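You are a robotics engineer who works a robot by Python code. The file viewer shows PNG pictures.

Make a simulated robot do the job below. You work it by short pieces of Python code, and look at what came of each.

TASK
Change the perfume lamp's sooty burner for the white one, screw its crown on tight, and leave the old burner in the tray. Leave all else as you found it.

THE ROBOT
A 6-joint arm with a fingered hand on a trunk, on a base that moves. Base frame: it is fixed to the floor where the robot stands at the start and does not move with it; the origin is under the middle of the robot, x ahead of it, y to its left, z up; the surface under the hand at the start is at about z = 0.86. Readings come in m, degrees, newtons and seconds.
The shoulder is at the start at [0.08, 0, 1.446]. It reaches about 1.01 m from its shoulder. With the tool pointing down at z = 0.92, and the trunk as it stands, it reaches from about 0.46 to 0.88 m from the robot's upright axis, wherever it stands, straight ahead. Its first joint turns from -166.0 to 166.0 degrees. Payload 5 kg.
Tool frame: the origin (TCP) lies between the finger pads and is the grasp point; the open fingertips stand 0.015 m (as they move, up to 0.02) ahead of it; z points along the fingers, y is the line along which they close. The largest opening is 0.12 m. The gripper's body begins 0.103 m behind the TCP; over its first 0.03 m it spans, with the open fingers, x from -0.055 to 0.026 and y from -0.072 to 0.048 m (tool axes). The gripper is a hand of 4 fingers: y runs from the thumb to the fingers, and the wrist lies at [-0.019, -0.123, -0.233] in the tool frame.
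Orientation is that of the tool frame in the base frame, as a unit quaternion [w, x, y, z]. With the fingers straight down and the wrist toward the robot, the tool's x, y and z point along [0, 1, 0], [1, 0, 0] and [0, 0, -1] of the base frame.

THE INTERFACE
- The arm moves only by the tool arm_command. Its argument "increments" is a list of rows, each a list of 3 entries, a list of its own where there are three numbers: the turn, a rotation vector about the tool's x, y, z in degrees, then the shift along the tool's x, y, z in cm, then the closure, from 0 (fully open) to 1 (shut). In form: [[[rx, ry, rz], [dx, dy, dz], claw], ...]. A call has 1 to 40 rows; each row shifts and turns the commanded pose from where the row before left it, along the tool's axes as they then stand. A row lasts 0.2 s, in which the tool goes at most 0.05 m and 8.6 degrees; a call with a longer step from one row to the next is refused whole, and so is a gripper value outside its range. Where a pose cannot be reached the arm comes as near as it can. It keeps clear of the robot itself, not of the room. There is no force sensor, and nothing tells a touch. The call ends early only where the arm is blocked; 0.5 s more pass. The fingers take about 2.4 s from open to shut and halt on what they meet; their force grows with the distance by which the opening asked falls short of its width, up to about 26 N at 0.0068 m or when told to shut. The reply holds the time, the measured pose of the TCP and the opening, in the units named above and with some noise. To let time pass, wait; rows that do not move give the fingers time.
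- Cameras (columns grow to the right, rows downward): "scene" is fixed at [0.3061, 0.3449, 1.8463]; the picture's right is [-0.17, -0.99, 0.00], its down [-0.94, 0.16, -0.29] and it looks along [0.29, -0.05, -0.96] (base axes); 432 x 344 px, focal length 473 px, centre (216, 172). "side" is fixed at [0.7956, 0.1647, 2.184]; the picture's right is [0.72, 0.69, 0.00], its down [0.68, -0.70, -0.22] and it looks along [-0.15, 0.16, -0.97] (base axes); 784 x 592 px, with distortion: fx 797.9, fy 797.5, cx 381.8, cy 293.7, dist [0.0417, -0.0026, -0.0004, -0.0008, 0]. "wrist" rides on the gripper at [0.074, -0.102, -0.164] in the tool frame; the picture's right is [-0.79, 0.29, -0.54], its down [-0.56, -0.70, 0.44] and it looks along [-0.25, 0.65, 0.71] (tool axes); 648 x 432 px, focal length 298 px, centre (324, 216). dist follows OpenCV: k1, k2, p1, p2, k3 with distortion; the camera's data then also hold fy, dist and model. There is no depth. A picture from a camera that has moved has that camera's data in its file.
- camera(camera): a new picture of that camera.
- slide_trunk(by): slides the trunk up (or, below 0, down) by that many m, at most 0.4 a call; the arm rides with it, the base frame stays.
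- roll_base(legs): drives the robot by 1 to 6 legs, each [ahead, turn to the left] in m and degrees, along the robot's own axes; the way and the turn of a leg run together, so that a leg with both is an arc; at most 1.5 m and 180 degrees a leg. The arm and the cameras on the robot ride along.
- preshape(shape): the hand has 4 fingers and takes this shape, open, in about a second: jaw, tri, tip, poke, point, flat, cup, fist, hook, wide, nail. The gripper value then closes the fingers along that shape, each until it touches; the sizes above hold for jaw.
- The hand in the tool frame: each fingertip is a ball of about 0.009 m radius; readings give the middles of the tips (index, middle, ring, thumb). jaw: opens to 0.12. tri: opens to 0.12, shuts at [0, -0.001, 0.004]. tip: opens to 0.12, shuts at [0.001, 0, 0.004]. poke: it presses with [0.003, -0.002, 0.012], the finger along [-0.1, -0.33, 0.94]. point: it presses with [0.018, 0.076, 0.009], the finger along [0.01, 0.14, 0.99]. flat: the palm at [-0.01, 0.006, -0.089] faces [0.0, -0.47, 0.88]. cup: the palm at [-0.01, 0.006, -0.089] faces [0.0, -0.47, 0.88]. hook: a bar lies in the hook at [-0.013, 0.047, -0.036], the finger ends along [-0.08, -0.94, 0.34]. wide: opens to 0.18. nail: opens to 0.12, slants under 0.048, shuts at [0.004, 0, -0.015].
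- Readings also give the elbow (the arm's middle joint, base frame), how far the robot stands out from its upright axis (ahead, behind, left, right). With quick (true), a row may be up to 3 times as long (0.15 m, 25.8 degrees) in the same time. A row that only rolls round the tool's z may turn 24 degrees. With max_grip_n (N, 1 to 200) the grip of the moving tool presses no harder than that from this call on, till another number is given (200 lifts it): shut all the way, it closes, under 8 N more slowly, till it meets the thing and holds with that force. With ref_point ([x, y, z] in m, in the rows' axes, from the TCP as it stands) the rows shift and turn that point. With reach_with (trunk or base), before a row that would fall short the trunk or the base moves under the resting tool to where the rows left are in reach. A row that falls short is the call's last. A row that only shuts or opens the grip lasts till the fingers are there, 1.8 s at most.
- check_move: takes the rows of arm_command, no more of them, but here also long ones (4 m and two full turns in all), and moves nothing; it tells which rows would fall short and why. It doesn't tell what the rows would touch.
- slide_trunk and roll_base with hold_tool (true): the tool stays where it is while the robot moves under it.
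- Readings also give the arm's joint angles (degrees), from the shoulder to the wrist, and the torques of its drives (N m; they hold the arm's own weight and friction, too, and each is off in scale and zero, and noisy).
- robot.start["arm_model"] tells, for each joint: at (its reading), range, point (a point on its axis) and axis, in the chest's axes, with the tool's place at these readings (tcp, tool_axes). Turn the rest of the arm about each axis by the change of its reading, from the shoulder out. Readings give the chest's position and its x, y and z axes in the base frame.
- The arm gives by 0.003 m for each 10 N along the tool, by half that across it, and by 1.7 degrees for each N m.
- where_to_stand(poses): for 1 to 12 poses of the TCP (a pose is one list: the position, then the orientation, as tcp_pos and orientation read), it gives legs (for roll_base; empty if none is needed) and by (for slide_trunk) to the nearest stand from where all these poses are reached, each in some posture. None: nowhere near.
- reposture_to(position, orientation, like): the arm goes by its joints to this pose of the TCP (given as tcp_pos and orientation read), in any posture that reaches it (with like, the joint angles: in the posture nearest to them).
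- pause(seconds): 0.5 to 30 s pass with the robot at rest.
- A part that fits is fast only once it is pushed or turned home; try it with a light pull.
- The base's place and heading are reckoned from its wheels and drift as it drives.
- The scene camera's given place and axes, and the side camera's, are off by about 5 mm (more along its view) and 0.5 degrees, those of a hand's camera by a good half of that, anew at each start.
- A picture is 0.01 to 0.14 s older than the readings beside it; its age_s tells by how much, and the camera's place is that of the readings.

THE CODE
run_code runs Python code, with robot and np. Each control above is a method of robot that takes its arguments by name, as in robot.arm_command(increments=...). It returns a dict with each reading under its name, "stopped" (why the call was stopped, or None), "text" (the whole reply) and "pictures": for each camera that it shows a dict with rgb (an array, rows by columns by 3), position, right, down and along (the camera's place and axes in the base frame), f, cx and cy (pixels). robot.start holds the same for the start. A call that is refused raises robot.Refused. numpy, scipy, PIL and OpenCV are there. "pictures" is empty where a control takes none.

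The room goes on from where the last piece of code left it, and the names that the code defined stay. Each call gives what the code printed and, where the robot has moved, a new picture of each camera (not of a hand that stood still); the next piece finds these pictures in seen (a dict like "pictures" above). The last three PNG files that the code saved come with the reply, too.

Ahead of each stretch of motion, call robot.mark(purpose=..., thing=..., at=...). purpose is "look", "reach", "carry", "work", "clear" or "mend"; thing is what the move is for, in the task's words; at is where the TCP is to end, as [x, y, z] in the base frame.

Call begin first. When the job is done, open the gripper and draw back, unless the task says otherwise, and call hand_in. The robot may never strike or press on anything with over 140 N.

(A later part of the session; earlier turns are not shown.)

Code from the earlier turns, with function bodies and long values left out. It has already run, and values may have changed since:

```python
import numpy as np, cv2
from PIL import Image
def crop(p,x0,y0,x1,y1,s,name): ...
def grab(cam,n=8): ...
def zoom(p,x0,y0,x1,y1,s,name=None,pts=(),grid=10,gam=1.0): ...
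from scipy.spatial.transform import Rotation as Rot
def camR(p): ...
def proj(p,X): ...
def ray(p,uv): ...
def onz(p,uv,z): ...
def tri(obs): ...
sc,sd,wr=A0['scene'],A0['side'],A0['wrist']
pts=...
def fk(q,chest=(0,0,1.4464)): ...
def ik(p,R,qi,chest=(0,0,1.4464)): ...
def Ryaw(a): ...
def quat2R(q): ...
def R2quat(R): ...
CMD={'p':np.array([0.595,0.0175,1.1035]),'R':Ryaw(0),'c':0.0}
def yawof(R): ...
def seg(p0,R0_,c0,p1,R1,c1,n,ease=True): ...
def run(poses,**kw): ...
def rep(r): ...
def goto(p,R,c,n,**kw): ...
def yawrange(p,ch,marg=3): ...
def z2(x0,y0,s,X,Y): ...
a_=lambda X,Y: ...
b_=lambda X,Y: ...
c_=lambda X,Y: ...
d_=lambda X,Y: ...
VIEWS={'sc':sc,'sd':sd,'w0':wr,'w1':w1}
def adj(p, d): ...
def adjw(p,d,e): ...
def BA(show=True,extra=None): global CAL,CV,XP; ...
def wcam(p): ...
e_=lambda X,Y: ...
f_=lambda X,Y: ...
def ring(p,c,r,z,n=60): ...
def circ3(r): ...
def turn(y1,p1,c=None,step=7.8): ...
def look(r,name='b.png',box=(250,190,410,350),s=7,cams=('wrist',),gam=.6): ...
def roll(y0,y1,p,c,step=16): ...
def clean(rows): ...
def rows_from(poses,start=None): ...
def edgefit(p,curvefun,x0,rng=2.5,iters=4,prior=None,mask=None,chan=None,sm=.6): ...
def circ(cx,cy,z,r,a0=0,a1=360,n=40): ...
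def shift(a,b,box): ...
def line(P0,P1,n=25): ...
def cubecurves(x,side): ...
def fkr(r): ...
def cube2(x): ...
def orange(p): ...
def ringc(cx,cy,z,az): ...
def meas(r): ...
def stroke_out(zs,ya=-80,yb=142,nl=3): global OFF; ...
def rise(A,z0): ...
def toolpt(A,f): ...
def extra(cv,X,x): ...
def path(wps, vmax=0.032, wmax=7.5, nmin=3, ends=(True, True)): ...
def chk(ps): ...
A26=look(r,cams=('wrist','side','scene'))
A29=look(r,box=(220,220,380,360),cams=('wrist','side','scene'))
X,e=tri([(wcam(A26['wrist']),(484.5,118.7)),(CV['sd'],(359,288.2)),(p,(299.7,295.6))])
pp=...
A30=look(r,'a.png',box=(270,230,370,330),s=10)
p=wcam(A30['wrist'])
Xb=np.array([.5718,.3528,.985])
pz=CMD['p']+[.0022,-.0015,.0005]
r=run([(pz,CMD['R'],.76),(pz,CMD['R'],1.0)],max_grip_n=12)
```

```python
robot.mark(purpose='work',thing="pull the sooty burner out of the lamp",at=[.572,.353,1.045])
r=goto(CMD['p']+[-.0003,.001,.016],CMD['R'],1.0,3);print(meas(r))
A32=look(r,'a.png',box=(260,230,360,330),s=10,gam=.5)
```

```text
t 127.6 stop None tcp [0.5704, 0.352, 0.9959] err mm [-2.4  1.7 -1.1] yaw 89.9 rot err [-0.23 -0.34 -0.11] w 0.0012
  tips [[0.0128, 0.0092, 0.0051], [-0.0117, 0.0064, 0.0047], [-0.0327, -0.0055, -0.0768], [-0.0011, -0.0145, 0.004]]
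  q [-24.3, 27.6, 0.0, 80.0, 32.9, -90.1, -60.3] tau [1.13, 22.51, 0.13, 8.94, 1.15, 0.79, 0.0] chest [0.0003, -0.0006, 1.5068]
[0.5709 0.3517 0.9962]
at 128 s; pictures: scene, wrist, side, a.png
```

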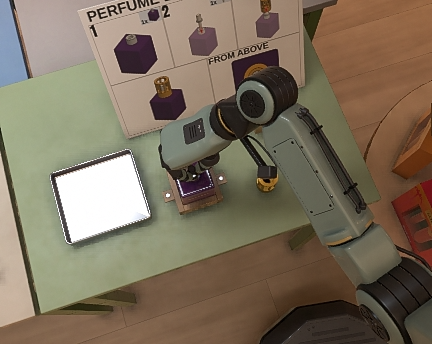

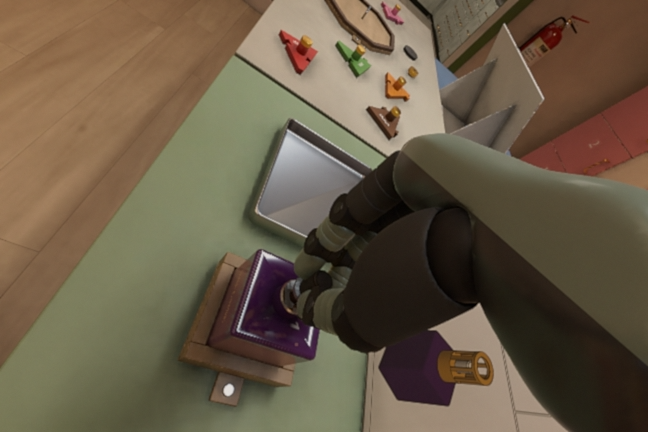

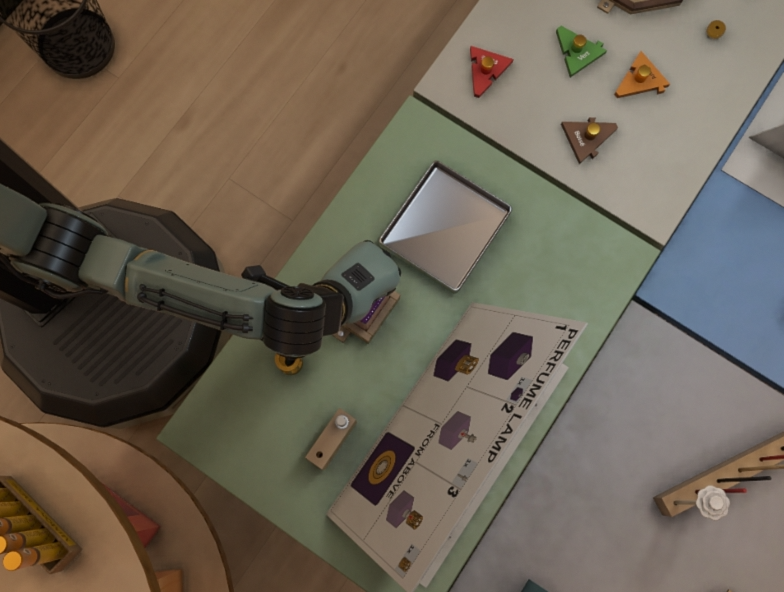

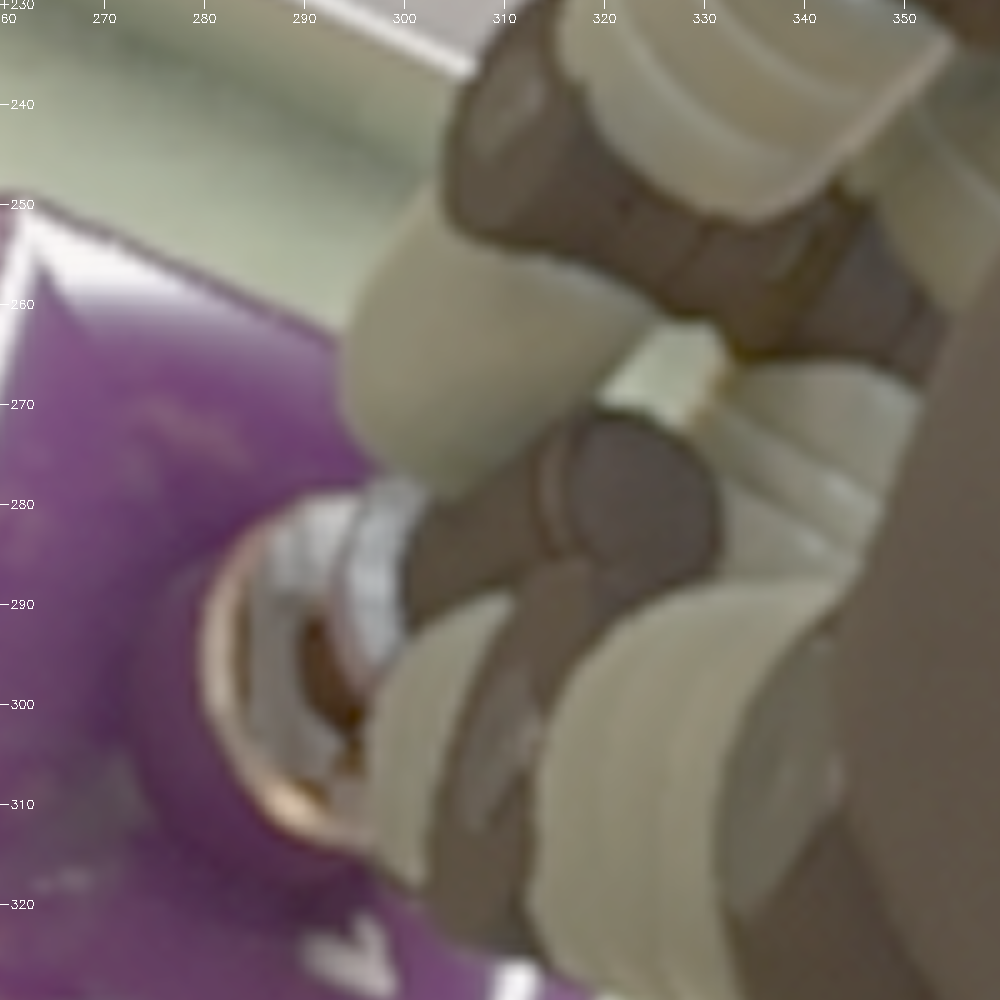

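```python
r=goto(CMD['p']+[.0005,.0005,.052],CMD['R'],1.0,5);print(meas(r))
A33=look(r,'a.png',box=(240,240,350,340),s=10,gam=.6,cams=('wrist','scene'))
zoom(A33['scene'],160,135,230,205,14,'b.png',gam=.7);
```

```text
t 129.1 stop None tcp [0.5712, 0.3509, 1.0484] err mm [-2.1  0.1 -0.6] yaw 89.8 rot err [ 0.    0.11 -0.23] w 0.0011
  tips [[0.0116, 0.009, 0.0064], [-0.0117, 0.0064, 0.0047], [-0.0327, -0.0055, -0.0784], [-0.0011, -0.0145, 0.004]]
  q [-24.2, 29.7, 0.0, 85.4, 33.5, -96.5, -56.1] tau [1.11, 23.72, -0.16, 8.75, 1.09, 0.88, -0.03] chest [0.0001, -0.0006, 1.5068]
[0.5713 0.3514 1.0486]
at 129 s; pictures: scene, wrist, side, a.png, b.png
```

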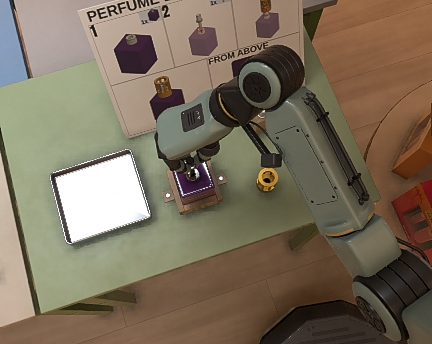

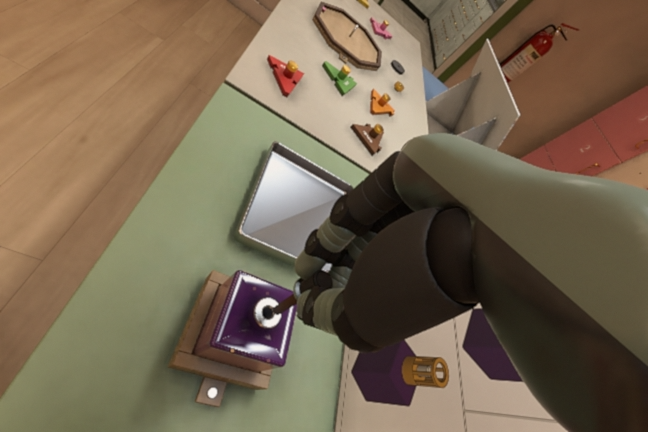

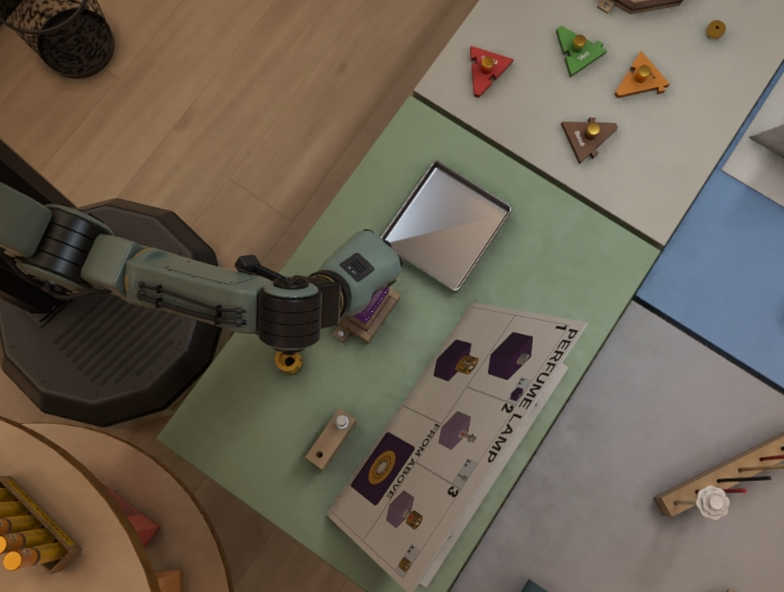

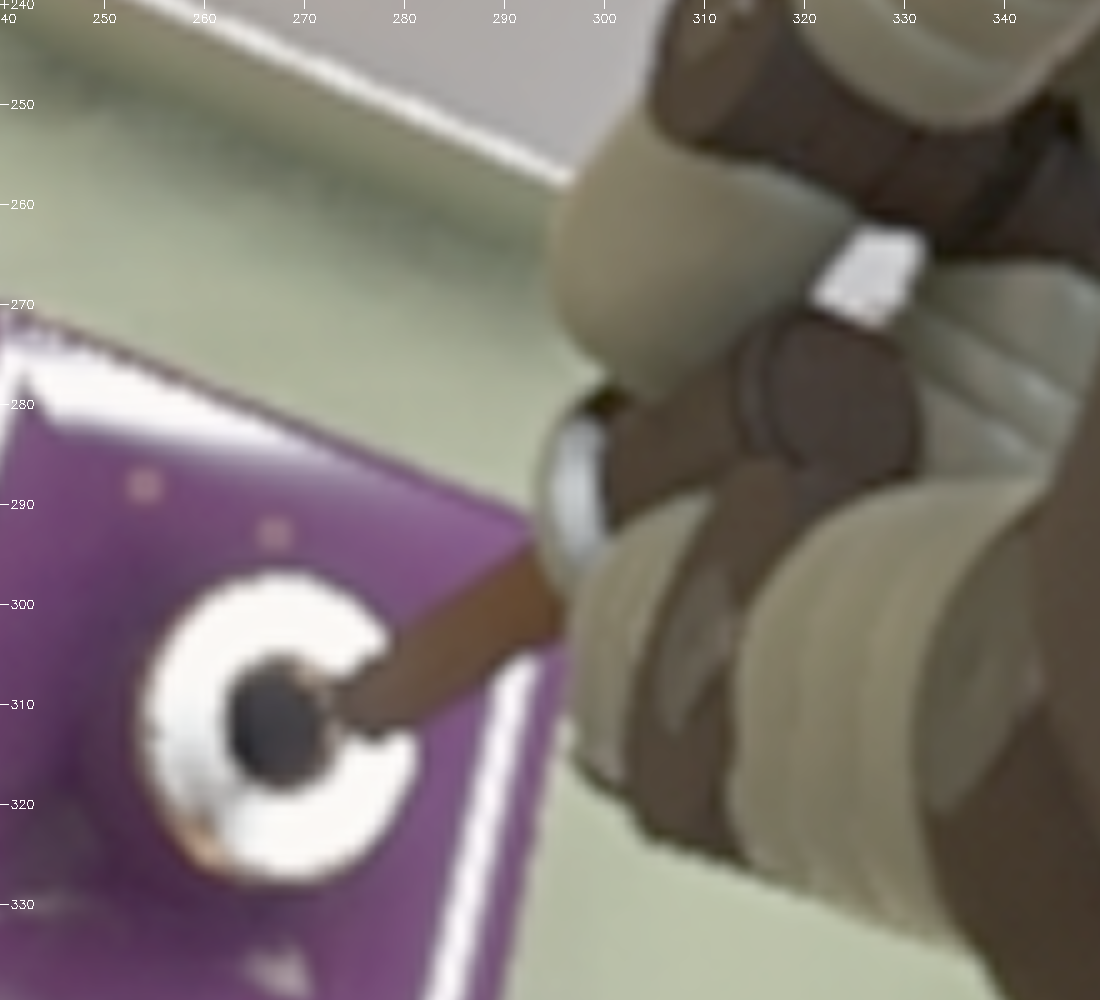

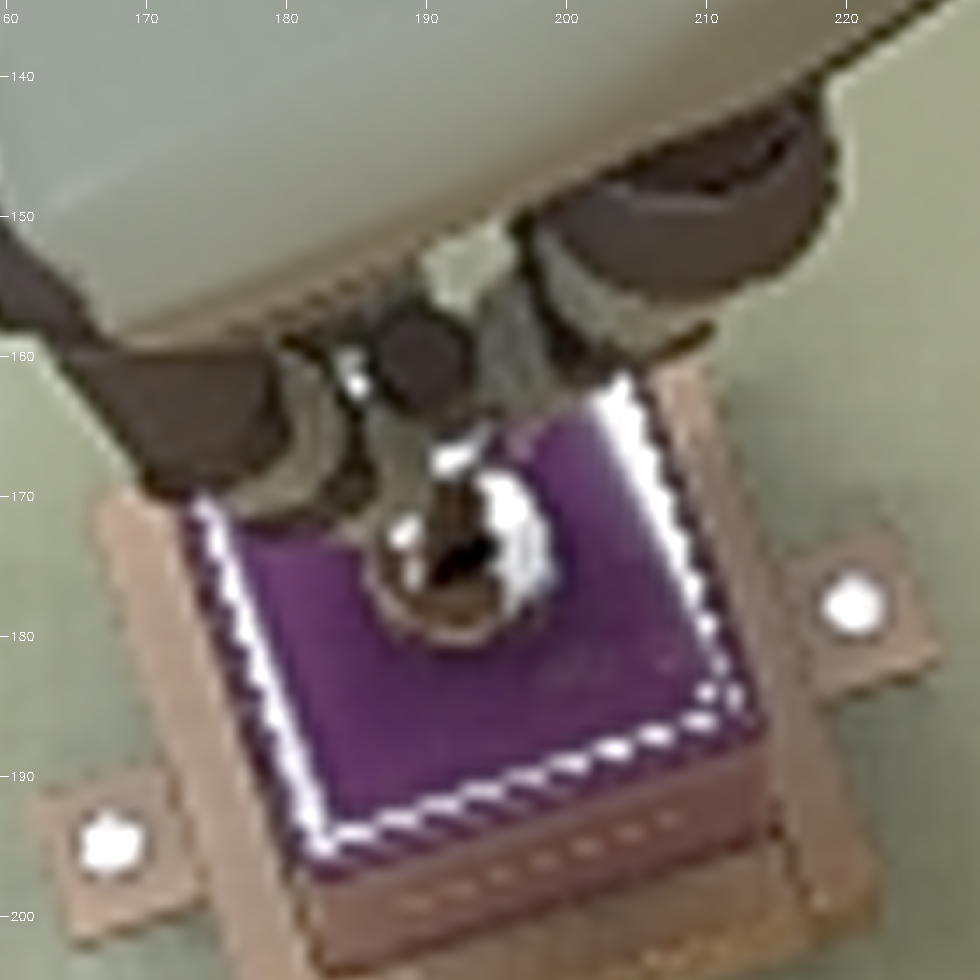

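```python
p=wcam(A33['wrist']);t=np.array(A33['r']['tcp_pos'])
print('bore',onz(p,(267.6,312),.961),onz(p,(267.2,312.3),.961))
for z in(.972,.976,.98,.984,.988):print(z,onz(p,(277,309.7),z))
print('top',onz(p,(324,278.8),t[2]+.0045))
print('scene wick tip',onz(CV['sc'],(192.2,172),.98))
for k in('tray1','tray2','tray3','tray4'):print(k,tri([(CV['sc'],pts[k][0][1]),(CV['sd'],pts[k][1][1])]))
zoom(A33['wrist'],220,130,360,280,7,'a.png');zoom(sd,370,150,520,300,7,'b.png');
def tilt(yaw,th,phi=15):
    d=np.array([np.cos(np.radians(phi)),np.sin(np.radians(phi)),0]) # tool side that goes down
    ax=np.cross(d,[0,0,1.]);return Ryaw(yaw)@Rot.from_rotvec(ax*np.radians(th)).as_matrix()
for yaw in(60,75,90,105):
    q=np.array(A33['r']['joint angles'])
    for th in(0,20,40,60):
        R=tilt(yaw,th);q,e=ik(np.array([.57,.55,.99-th*.0016]),R,q,(0,0,1.506))
    print(yaw,q.round(),round(e,2),'z',R[:,2],'cam',np.array([.57,.55,.894])+R@[.074,-.102,-.164],'wrist',np.array([.57,.55,.894])+R@[-.019,-.123,-.233],'elbow',fk(q,(0,0,1.506))[2][2])
```

```text
bore [0.5714 0.3522 0.961 ] [0.5712 0.3518 0.961 ]
0.972 [0.5749 0.3536 0.972 ]
0.976 [0.5736 0.3519 0.976 ]
0.98 [0.5724 0.3503 0.98  ]
0.984 [0.5711 0.3486 0.984 ]
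0.988 [0.5698 0.347  0.988 ]
top [0.5702 0.3536 1.0529]
scene wick tip [0.5694 0.3522 0.98  ]
tray1 (array([0.6749, 0.4783, 0.8744]), [array([-0.6, -0.1]), array([-0.7,  0.5])])
tray2 (array([0.5178, 0.4516, 0.8782]), [array([-0.1, -0. ]), array([-0.1,  0.1])])
tray3 (array([0.4887, 0.6288, 0.8703]), [array([-0.5, -0. ]), array([-0.4,  0.4])])
tray4 (array([0.6464, 0.654 , 0.8792]), [array([0.4, 0. ]), array([ 0.3, -0.3])])
60 [-63.  50.   0.  12. -69. -48.  23.] 3.24 z [ 0.6124 -0.6124 -0.5   ] cam [0.3704 0.5832 0.937 ] wrist [0.3645 0.5944 1.054 ] elbow [0.2318 0.2986 1.2716]
75 [-62.  48.   0.  12. -74. -41.  19.] 0.48 z [ 0.75  -0.433 -0.5  ] cam [0.3686 0.5304 0.937 ] wrist [0.36   0.5397 1.054 ] elbow [0.2325 0.2903 1.2618]
90 [-59.  32.   0.  43. -53. -33. -16.] 0.0 z [ 0.8365 -0.2241 -0.5   ] cam [0.3806 0.4789 0.937 ] wrist [0.3699 0.4857 1.054 ] elbow [0.2072 0.2131 1.1812]
105 [-54.  26.   0.  54. -23. -24. -54.] 0.0 z [ 0.866 -0.    -0.5  ] cam [0.4054 0.4323 0.937 ] wrist [0.3933 0.4361 1.054 ] elbow [0.2029 0.171  1.1556]
at 129 s; pictures: a.png, b.png
```

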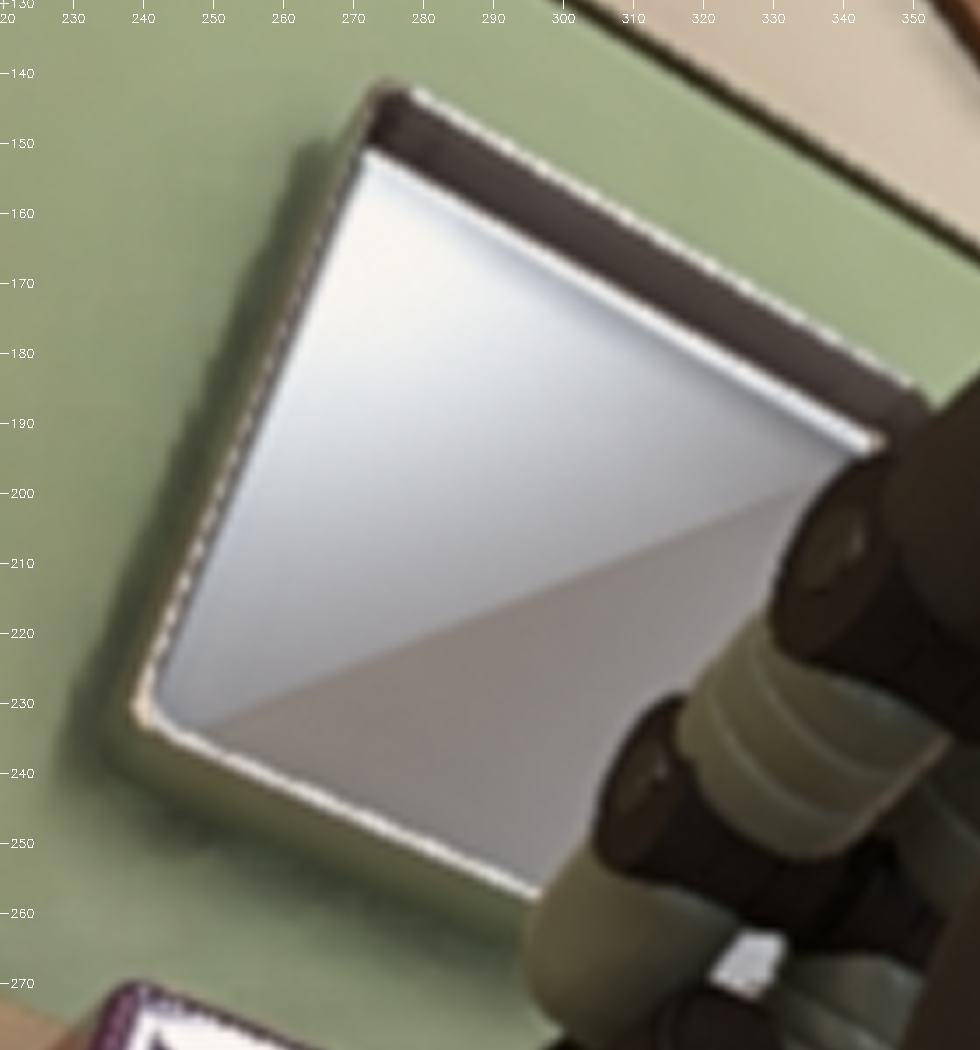

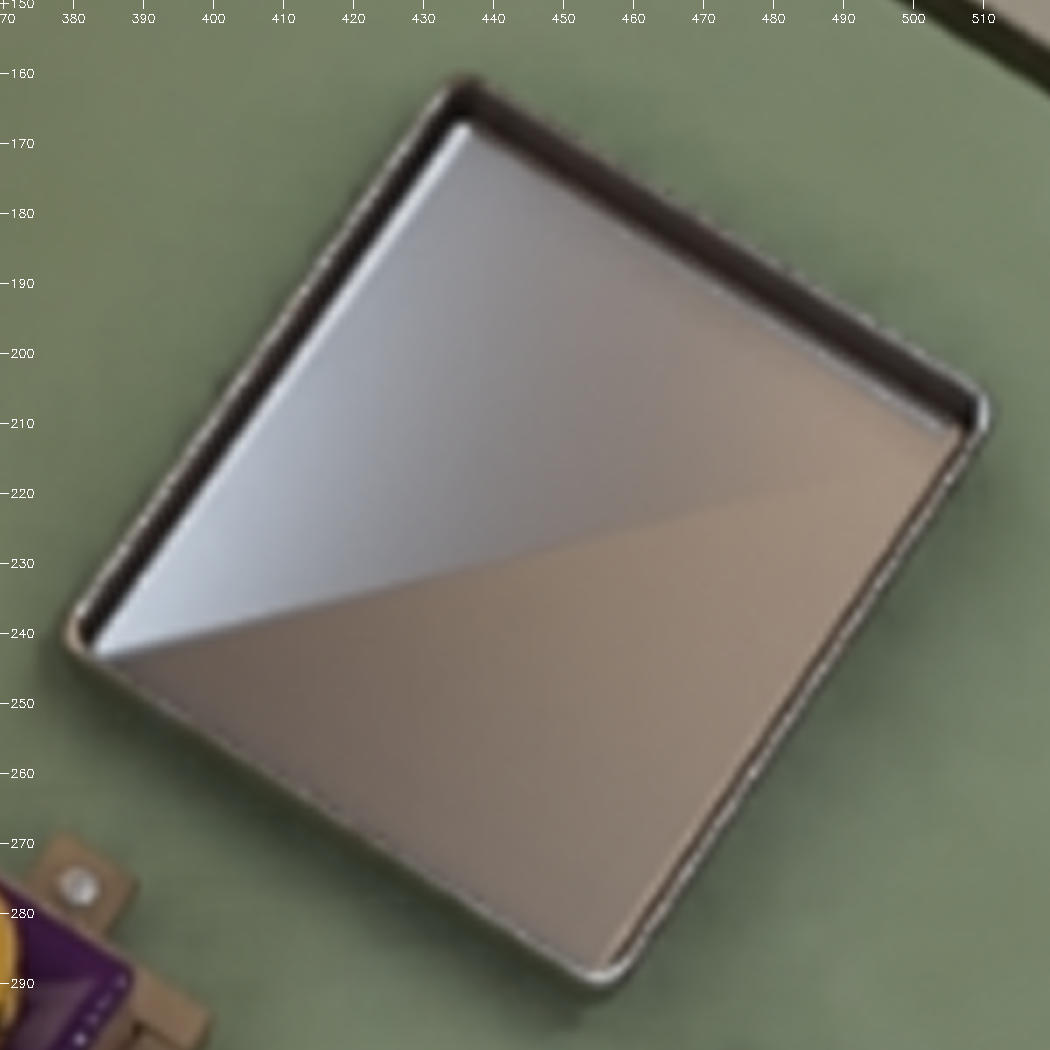

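```python
CMD['p']=CMD['p']+[-.001,.0005,0]
robot.mark(purpose='carry',thing="the old sooty burner, into the tray",at=[.558,.548,.901])
ps=path([([.568,.42,1.045],tilt(93,14,12),1),([.56,.51,.985],tilt(98,42,12),1),([.557,.545,.93],tilt(100,58,12),1),([.558,.548,.904],tilt(100,60,12),1)],vmax=.028,wmax=7)
q=np.array(r['joint angles'])
for p_,R_,c_ in ps:
    q,e=ik(p_,R_,q,(0,0,1.506));print(p_,q.round(),round(e,2),'tip',p_+R_[:,2]*.068)
chk(ps);r=run(ps);print(meas(r))
A34=look(r,'a.png',box=(200,200,380,380),s=6,gam=.7,cams=('wrist','scene','side'))
zoom(A34['side'],340,130,520,300,6,'b.png',gam=.7);
```

```text
[0.5717 0.3627 1.0489] [-26.  30.   0.  86.  32. -95. -57.] 0.0 tip [0.574  0.3622 0.9809]
[0.5704 0.3848 1.048 ] [-29.  29.   0.  86.  29. -93. -57.] 0.0 tip [0.5776 0.3834 0.9804]
[0.5687 0.4109 1.0459] [-33.  29.   0.  87.  24. -89. -59.] 0.0 tip [0.5824 0.4086 0.9794]
[0.5668 0.4349 1.0416] [-36.  28.   0.  88.  19. -84. -60.] 0.0 tip [0.5875 0.4319 0.9769]
[0.5648 0.4581 1.0303] [-40.  27.   0.  87.  14. -78. -61.] 0.0 tip [0.5927 0.4546 0.9684]
[0.5628 0.4798 1.0141] [-44.  25.   0.  86.   9. -70. -63.] 0.0 tip [0.5979 0.4763 0.956 ]
[0.5609 0.4996 0.9957] [-47.  24.   0.  83.   4. -61. -63.] 0.0 tip [0.6027 0.4962 0.9422]
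[0.5594 0.5172 0.9771] [-50.  22.   0.  79.  -3. -52. -62.] 0.0 tip [0.6073 0.5142 0.929 ]
[0.5578 0.5343 0.955 ] [-53.  22.   0.  73. -12. -41. -59.] 0.0 tip [0.6117 0.5319 0.9136]
[0.557  0.5449 0.9305] [-55.  22.   0.  66. -22. -32. -52.] 0.0 tip [0.6146 0.5429 0.8944]
[0.5575 0.5476 0.9123] [-56.  23.   0.  60. -28. -28. -46.] 0.0 tip [0.6162 0.5456 0.8779]
[0.558 0.548 0.904] [-56.  23.   0.  58. -31. -26. -44.] 0.0 tip [0.6169 0.5459 0.87  ]
t 132.1 stop None tcp [0.5579, 0.5484, 0.9024] err mm [-0.1  0.4 -1.6] yaw 94.2 rot err [-0.09  0.05  0.14] w 0.0008
  tips [[0.0113, 0.0105, 0.0057], [-0.0119, 0.0058, 0.004], [-0.0327, -0.0055, -0.0784], [-0.0002, -0.0147, 0.0041]]
  q [-56.1, 23.6, 0.0, 57.6, -30.3, -25.8, -44.1] tau [1.36, 22.4, -0.53, 10.87, -0.38, 1.7, 0.05] chest [0.0002, -0.0008, 1.5068]
[0.5577 0.5483 0.903 ]
at 132 s; pictures: scene, wrist, side, a.png, b.png
```

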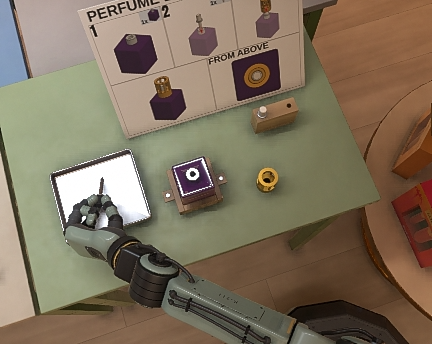

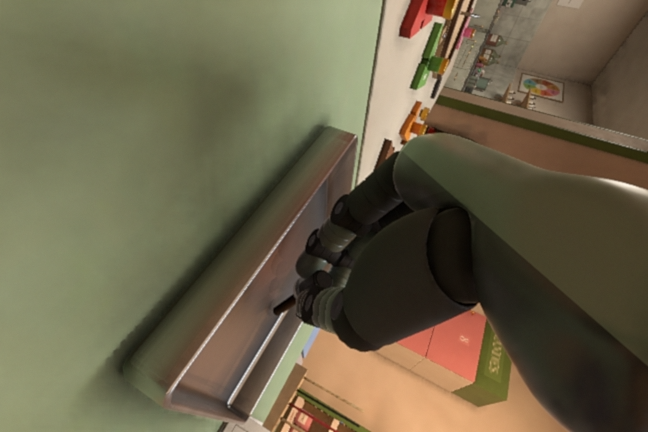

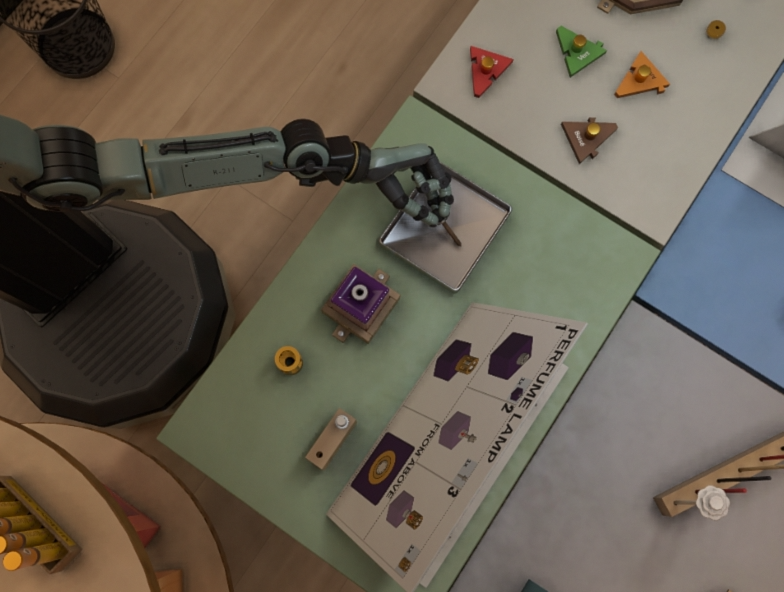

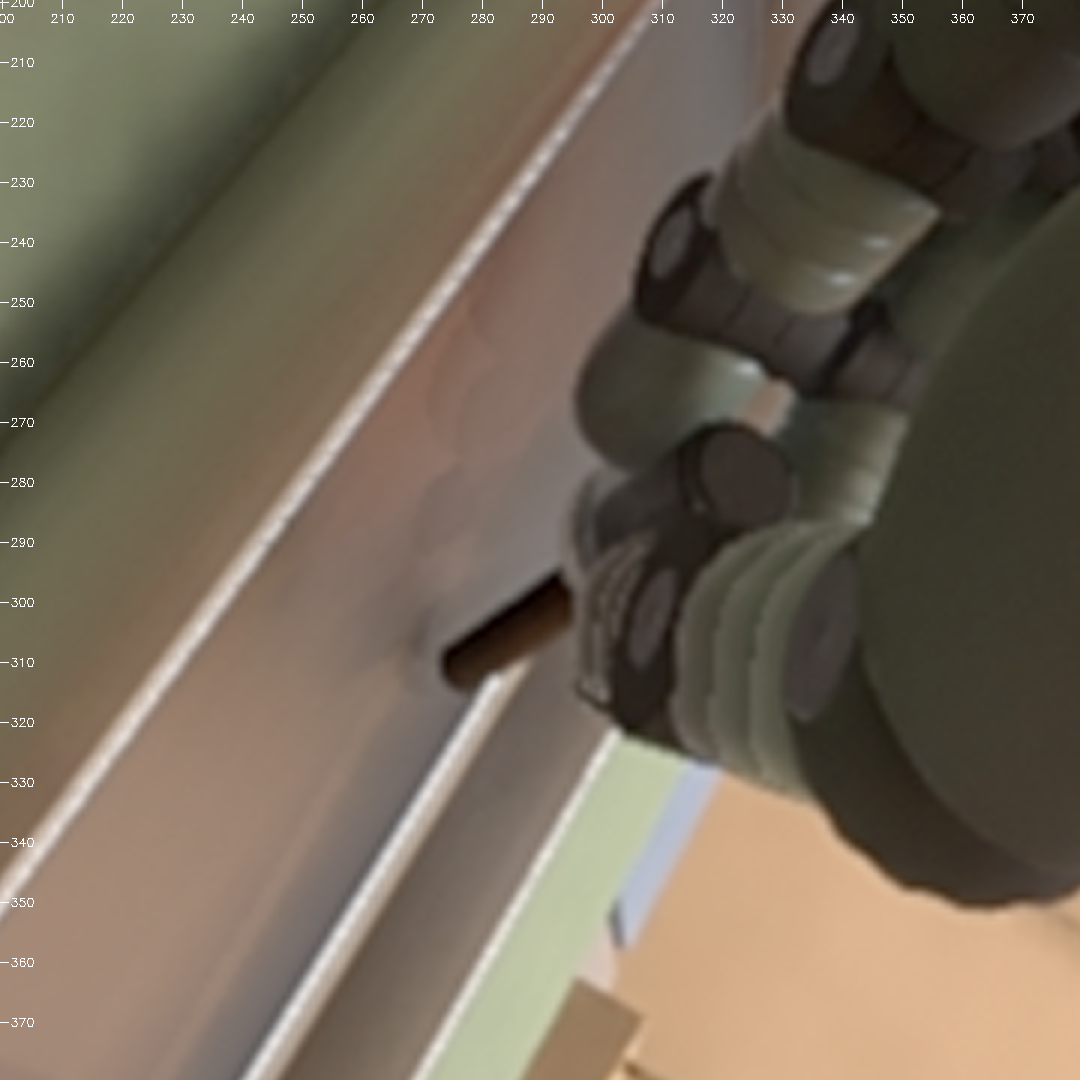

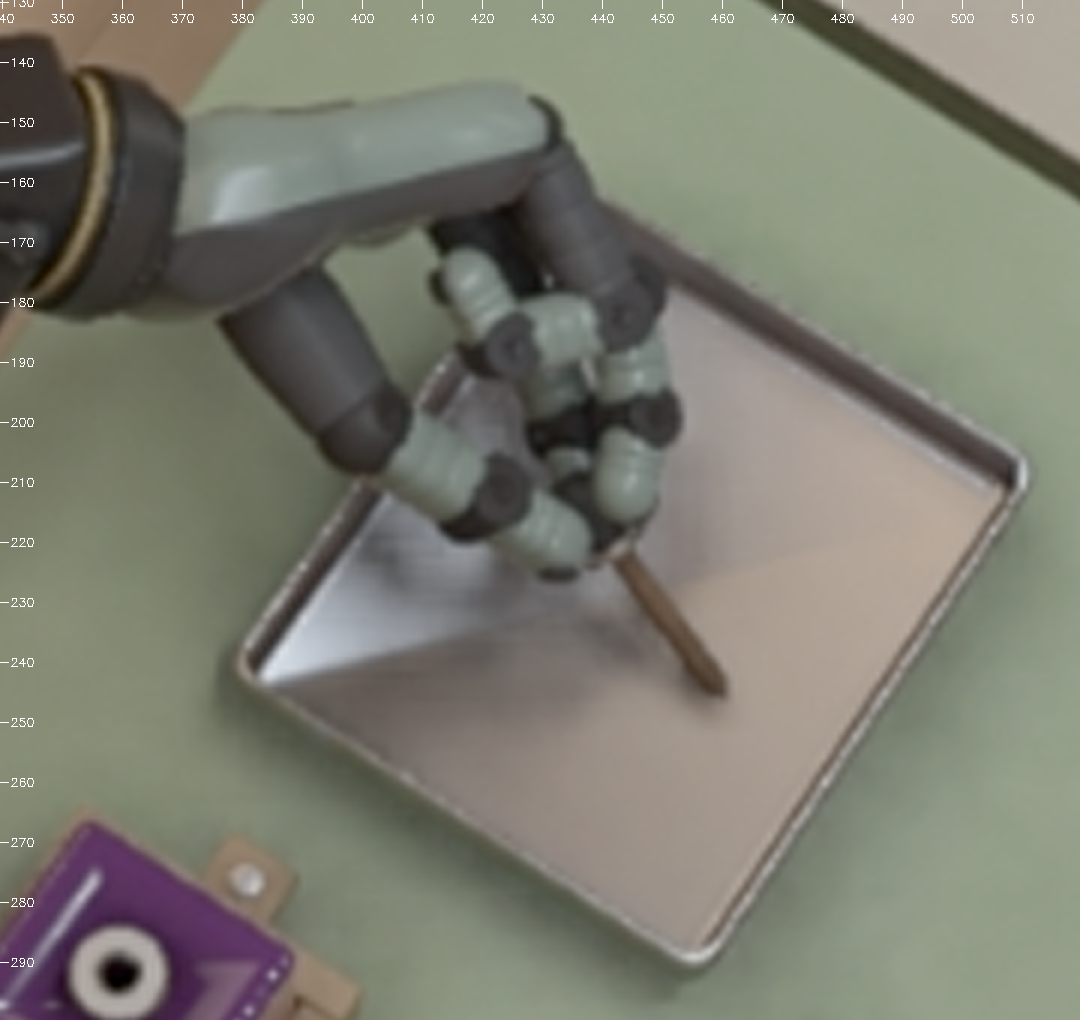

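```python
pz=CMD['p']+[0,0,-.004]
r=run([(pz+[0,0,.001],CMD['R'],1.),(pz,CMD['R'],1.)])
robot.mark(purpose='clear',thing="the old sooty burner",at=[.558,.548,.9])
r=run([(pz,CMD['R'],.62)]);print(meas(r))
A35=look(r,'a.png',box=(200,200,380,380),s=5,gam=.7,cams=('wrist','scene','side'))
zoom(A35['side'],340,130,520,300,5,'b.png',gam=.7);
Image.fromarray(np.vstack([np.hstack([zoom(A35['side'],340,275,380,315,12),zoom(A35['scene'],172,155,212,195,12)]),np.hstack([zoom(A35['side'],268,340,308,380,12),zoom(A35['scene'],247,160,287,200,12)])])).save('c.png')
```

```text
t 132.8 stop None tcp [0.5578, 0.5496, 0.8997] err mm [-0.2  1.6 -0.3] yaw 94.2 rot err [-0.09  0.05  0.14] w 0.0013
  tips [[0.0123, 0.0089, 0.0061], [-0.0123, 0.0072, 0.0044], [-0.0327, -0.0055, -0.0784], [0.0012, -0.0147, 0.0043]]
  q [-56.0, 23.9, 0.0, 56.5, -31.0, -25.0, -43.2] tau [0.97, 22.32, 0.1, 10.71, -0.55, 1.73, 0.09] chest [0.0002, -0.0005, 1.5068]
t 134.6 stop None tcp [0.5578, 0.5497, 0.8999] err mm [-0.2  1.7 -0.1] yaw 94.2 rot err [-0.09  0.05  0.14] w 0.0455
  tips [[0.0112, 0.0319, 0.0055], [-0.0123, 0.0328, 0.0048], [-0.0331, -0.0087, -0.0657], [-0.0003, -0.0334, 0.0047]]
  q [-56.0, 23.9, 0.0, 56.5, -30.9, -25.1, -43.3] tau [1.48, 22.51, -0.18, 10.15, -0.46, 1.73, 0.03] chest [0.0001, -0.0005, 1.5068]
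[0.5581 0.549  0.8999]
at 135 s; pictures: scene, wrist, side, a.png, b.png, c.png
```

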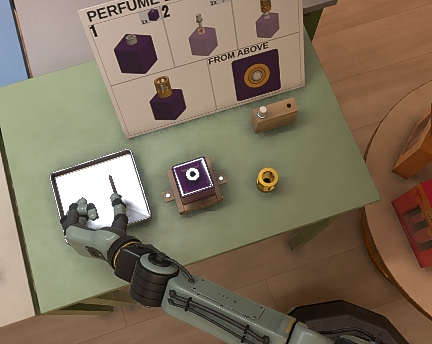

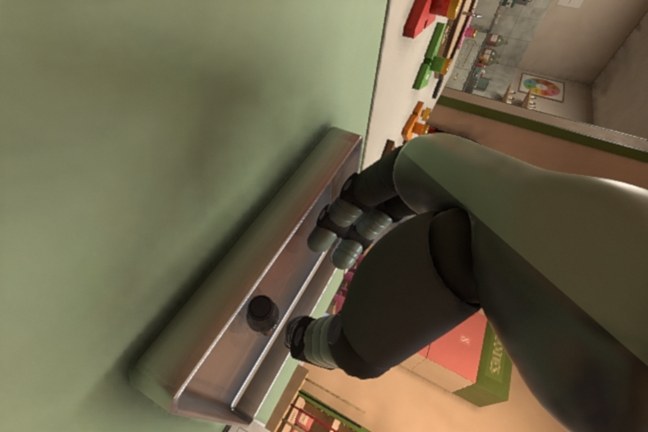

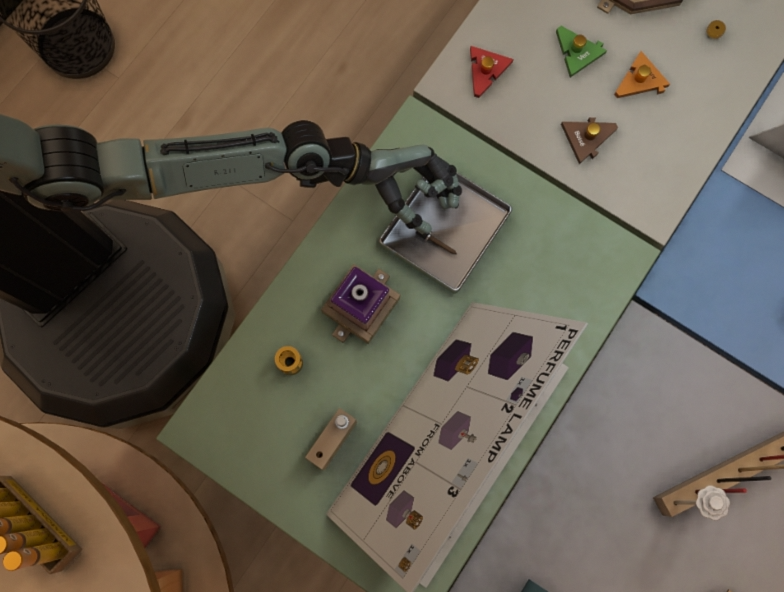

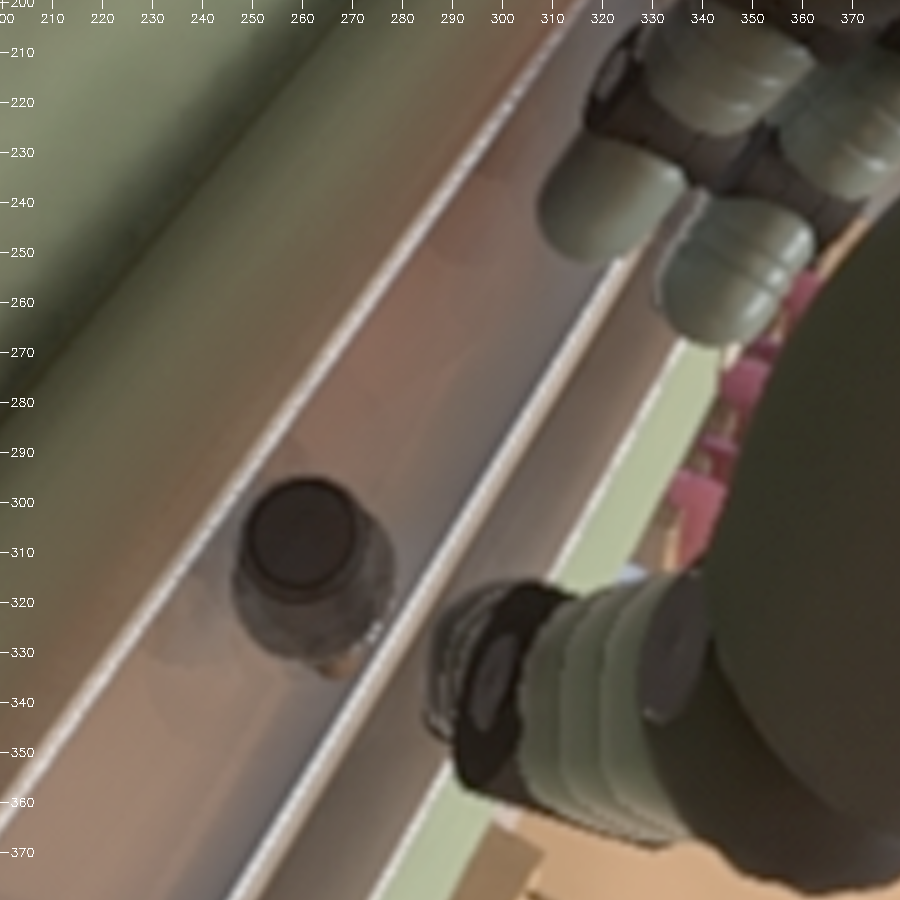

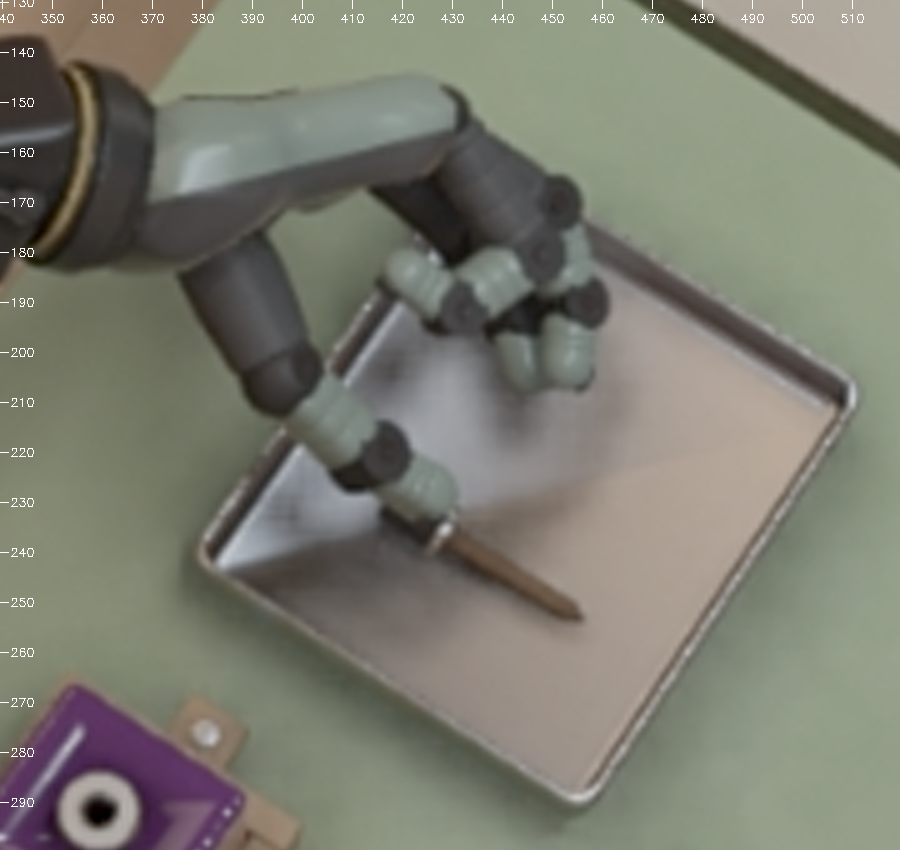

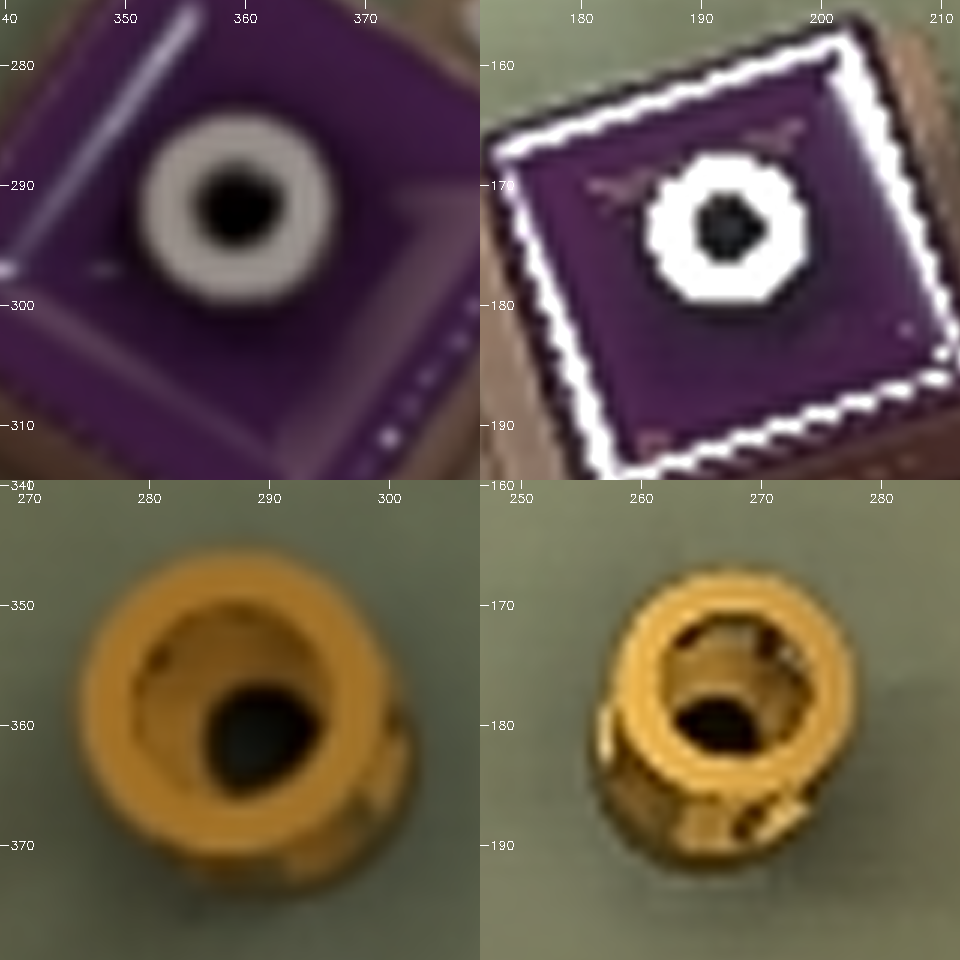

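```python
print('bore',tri([(CV['sd'],(359.3,291.8)),(CV['sc'],(192.1,173.6)),(wcam(A33['wrist']),(267.5,312.1))]))
print('crown',tri([(CV['sd'],(287,358)),(CV['sc'],(267.8,176.5))]))
robot.mark(purpose='reach',thing="the white burner",at=[.6894,.191,.945])
ps=path([([.553,.545,.94],tilt(100,56,12),.62),([.565,.48,1.01],tilt(96,34,12),.62),([.61,.35,1.035],tilt(88,10,12),.62),([.675,.22,1.015],81,.62),([.6894,.1912,.978],80,.62)],vmax=.036,wmax=7.5)
q=np.array(r['joint angles'])
for p_,R_,c_ in ps:
    q,e=ik(p_,R_,q,(0,0,1.506));print(p_,q.round(),round(e,2))
chk(ps);r=run(ps);print(meas(r))
A36=look(r,'a.png',box=(240,230,380,370),s=7,gam=.8,cams=('wrist','scene','side'))
p=wcam(A36['wrist']);Xw=XP['white']
zoom(p,260,260,330,330,15,'b.png',gam=.8,pts=ring(p,Xw,.007,Xw[2]-.002,30)+ring(p,Xw,.007,.9285,30)+ring(p,Xw,.0105,.9285,30));
```

```text
bore (array([0.5718, 0.3529, 0.9602]), [array([-0. ,  0.3]), array([0.1, 0.2]), array([ 0.5, -0.4])])
crown (array([0.5552, 0.2019, 0.9153]), [array([-0.1,  0.1]), array([-0.1, -0. ])])
[0.5556 0.5476 0.9145] [-56.  23.   0.  61. -26. -29. -48.] 0.0
[0.553  0.545  0.9403] [-55.  22.   0.  68. -18. -36. -55.] 0.0
[0.5547 0.5327 0.9678] [-53.  22.   0.  76.  -9. -46. -59.] 0.0
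[0.5589 0.5096 0.992 ] [-49.  23.   0.  82.  -1. -57. -62.] 0.0
[0.5643 0.4833 1.0086] [-45.  24.   0.  86.   6. -66. -63.] 0.0
[0.5713 0.4561 1.0182] [-41.  25.   0.  87.  12. -73. -63.] 0.0
[0.5817 0.4243 1.0263] [-36.  26.   0.  87.  17. -80. -62.] 0.0
[0.594  0.3906 1.0321] [-31.  28.   0.  87.  22. -85. -61.] 0.0
[0.6069 0.3576 1.0349] [-26.  29.   0.  85.  26. -88. -61.] 0.0
[0.6206 0.326  1.0343] [-22.  30.   0.  83.  29. -90. -61.] 0.0
[0.6365 0.2937 1.0315] [-18.  31.   0.  80.  31. -92. -62.] 0.0
[0.6529 0.2623 1.0266] [-14.  33.   0.  76.  33. -92. -63.] 0.0
[0.6679 0.2338 1.0197] [-11.  34.   0.  72.  35. -92. -65.] 0.0
[0.6799 0.2102 1.0077] [ -8.  35.   0.  69.  35. -91. -68.] 0.0
[0.6867 0.1965 0.9875] [ -7.  36.   0.  65.  35. -89. -71.] 0.0
[0.6894 0.1912 0.978 ] [ -6.  36.   0.  63.  35. -87. -72.] 0.0
t 138.2 stop None tcp [0.6906, 0.1904, 0.9776] err mm [ 1.2 -0.8 -0.4] yaw 79.9 rot err [-0.01 -0.11 -0.1 ] w 0.0455
  tips [[0.0112, 0.0319, 0.0055], [-0.0123, 0.0328, 0.0048], [-0.0331, -0.0087, -0.0657], [-0.0003, -0.0334, 0.0047]]
  q [-6.3, 35.6, 0.0, 63.2, 35.2, -87.5, -71.6] tau [0.87, 25.21, -0.19, 9.25, 1.14, 0.64, 0.0] chest [0.0004, -0.0007, 1.5067]
[0.6897 0.1903 0.9782]
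at 138 s; pictures: scene, wrist, side, a.png, b.png
```

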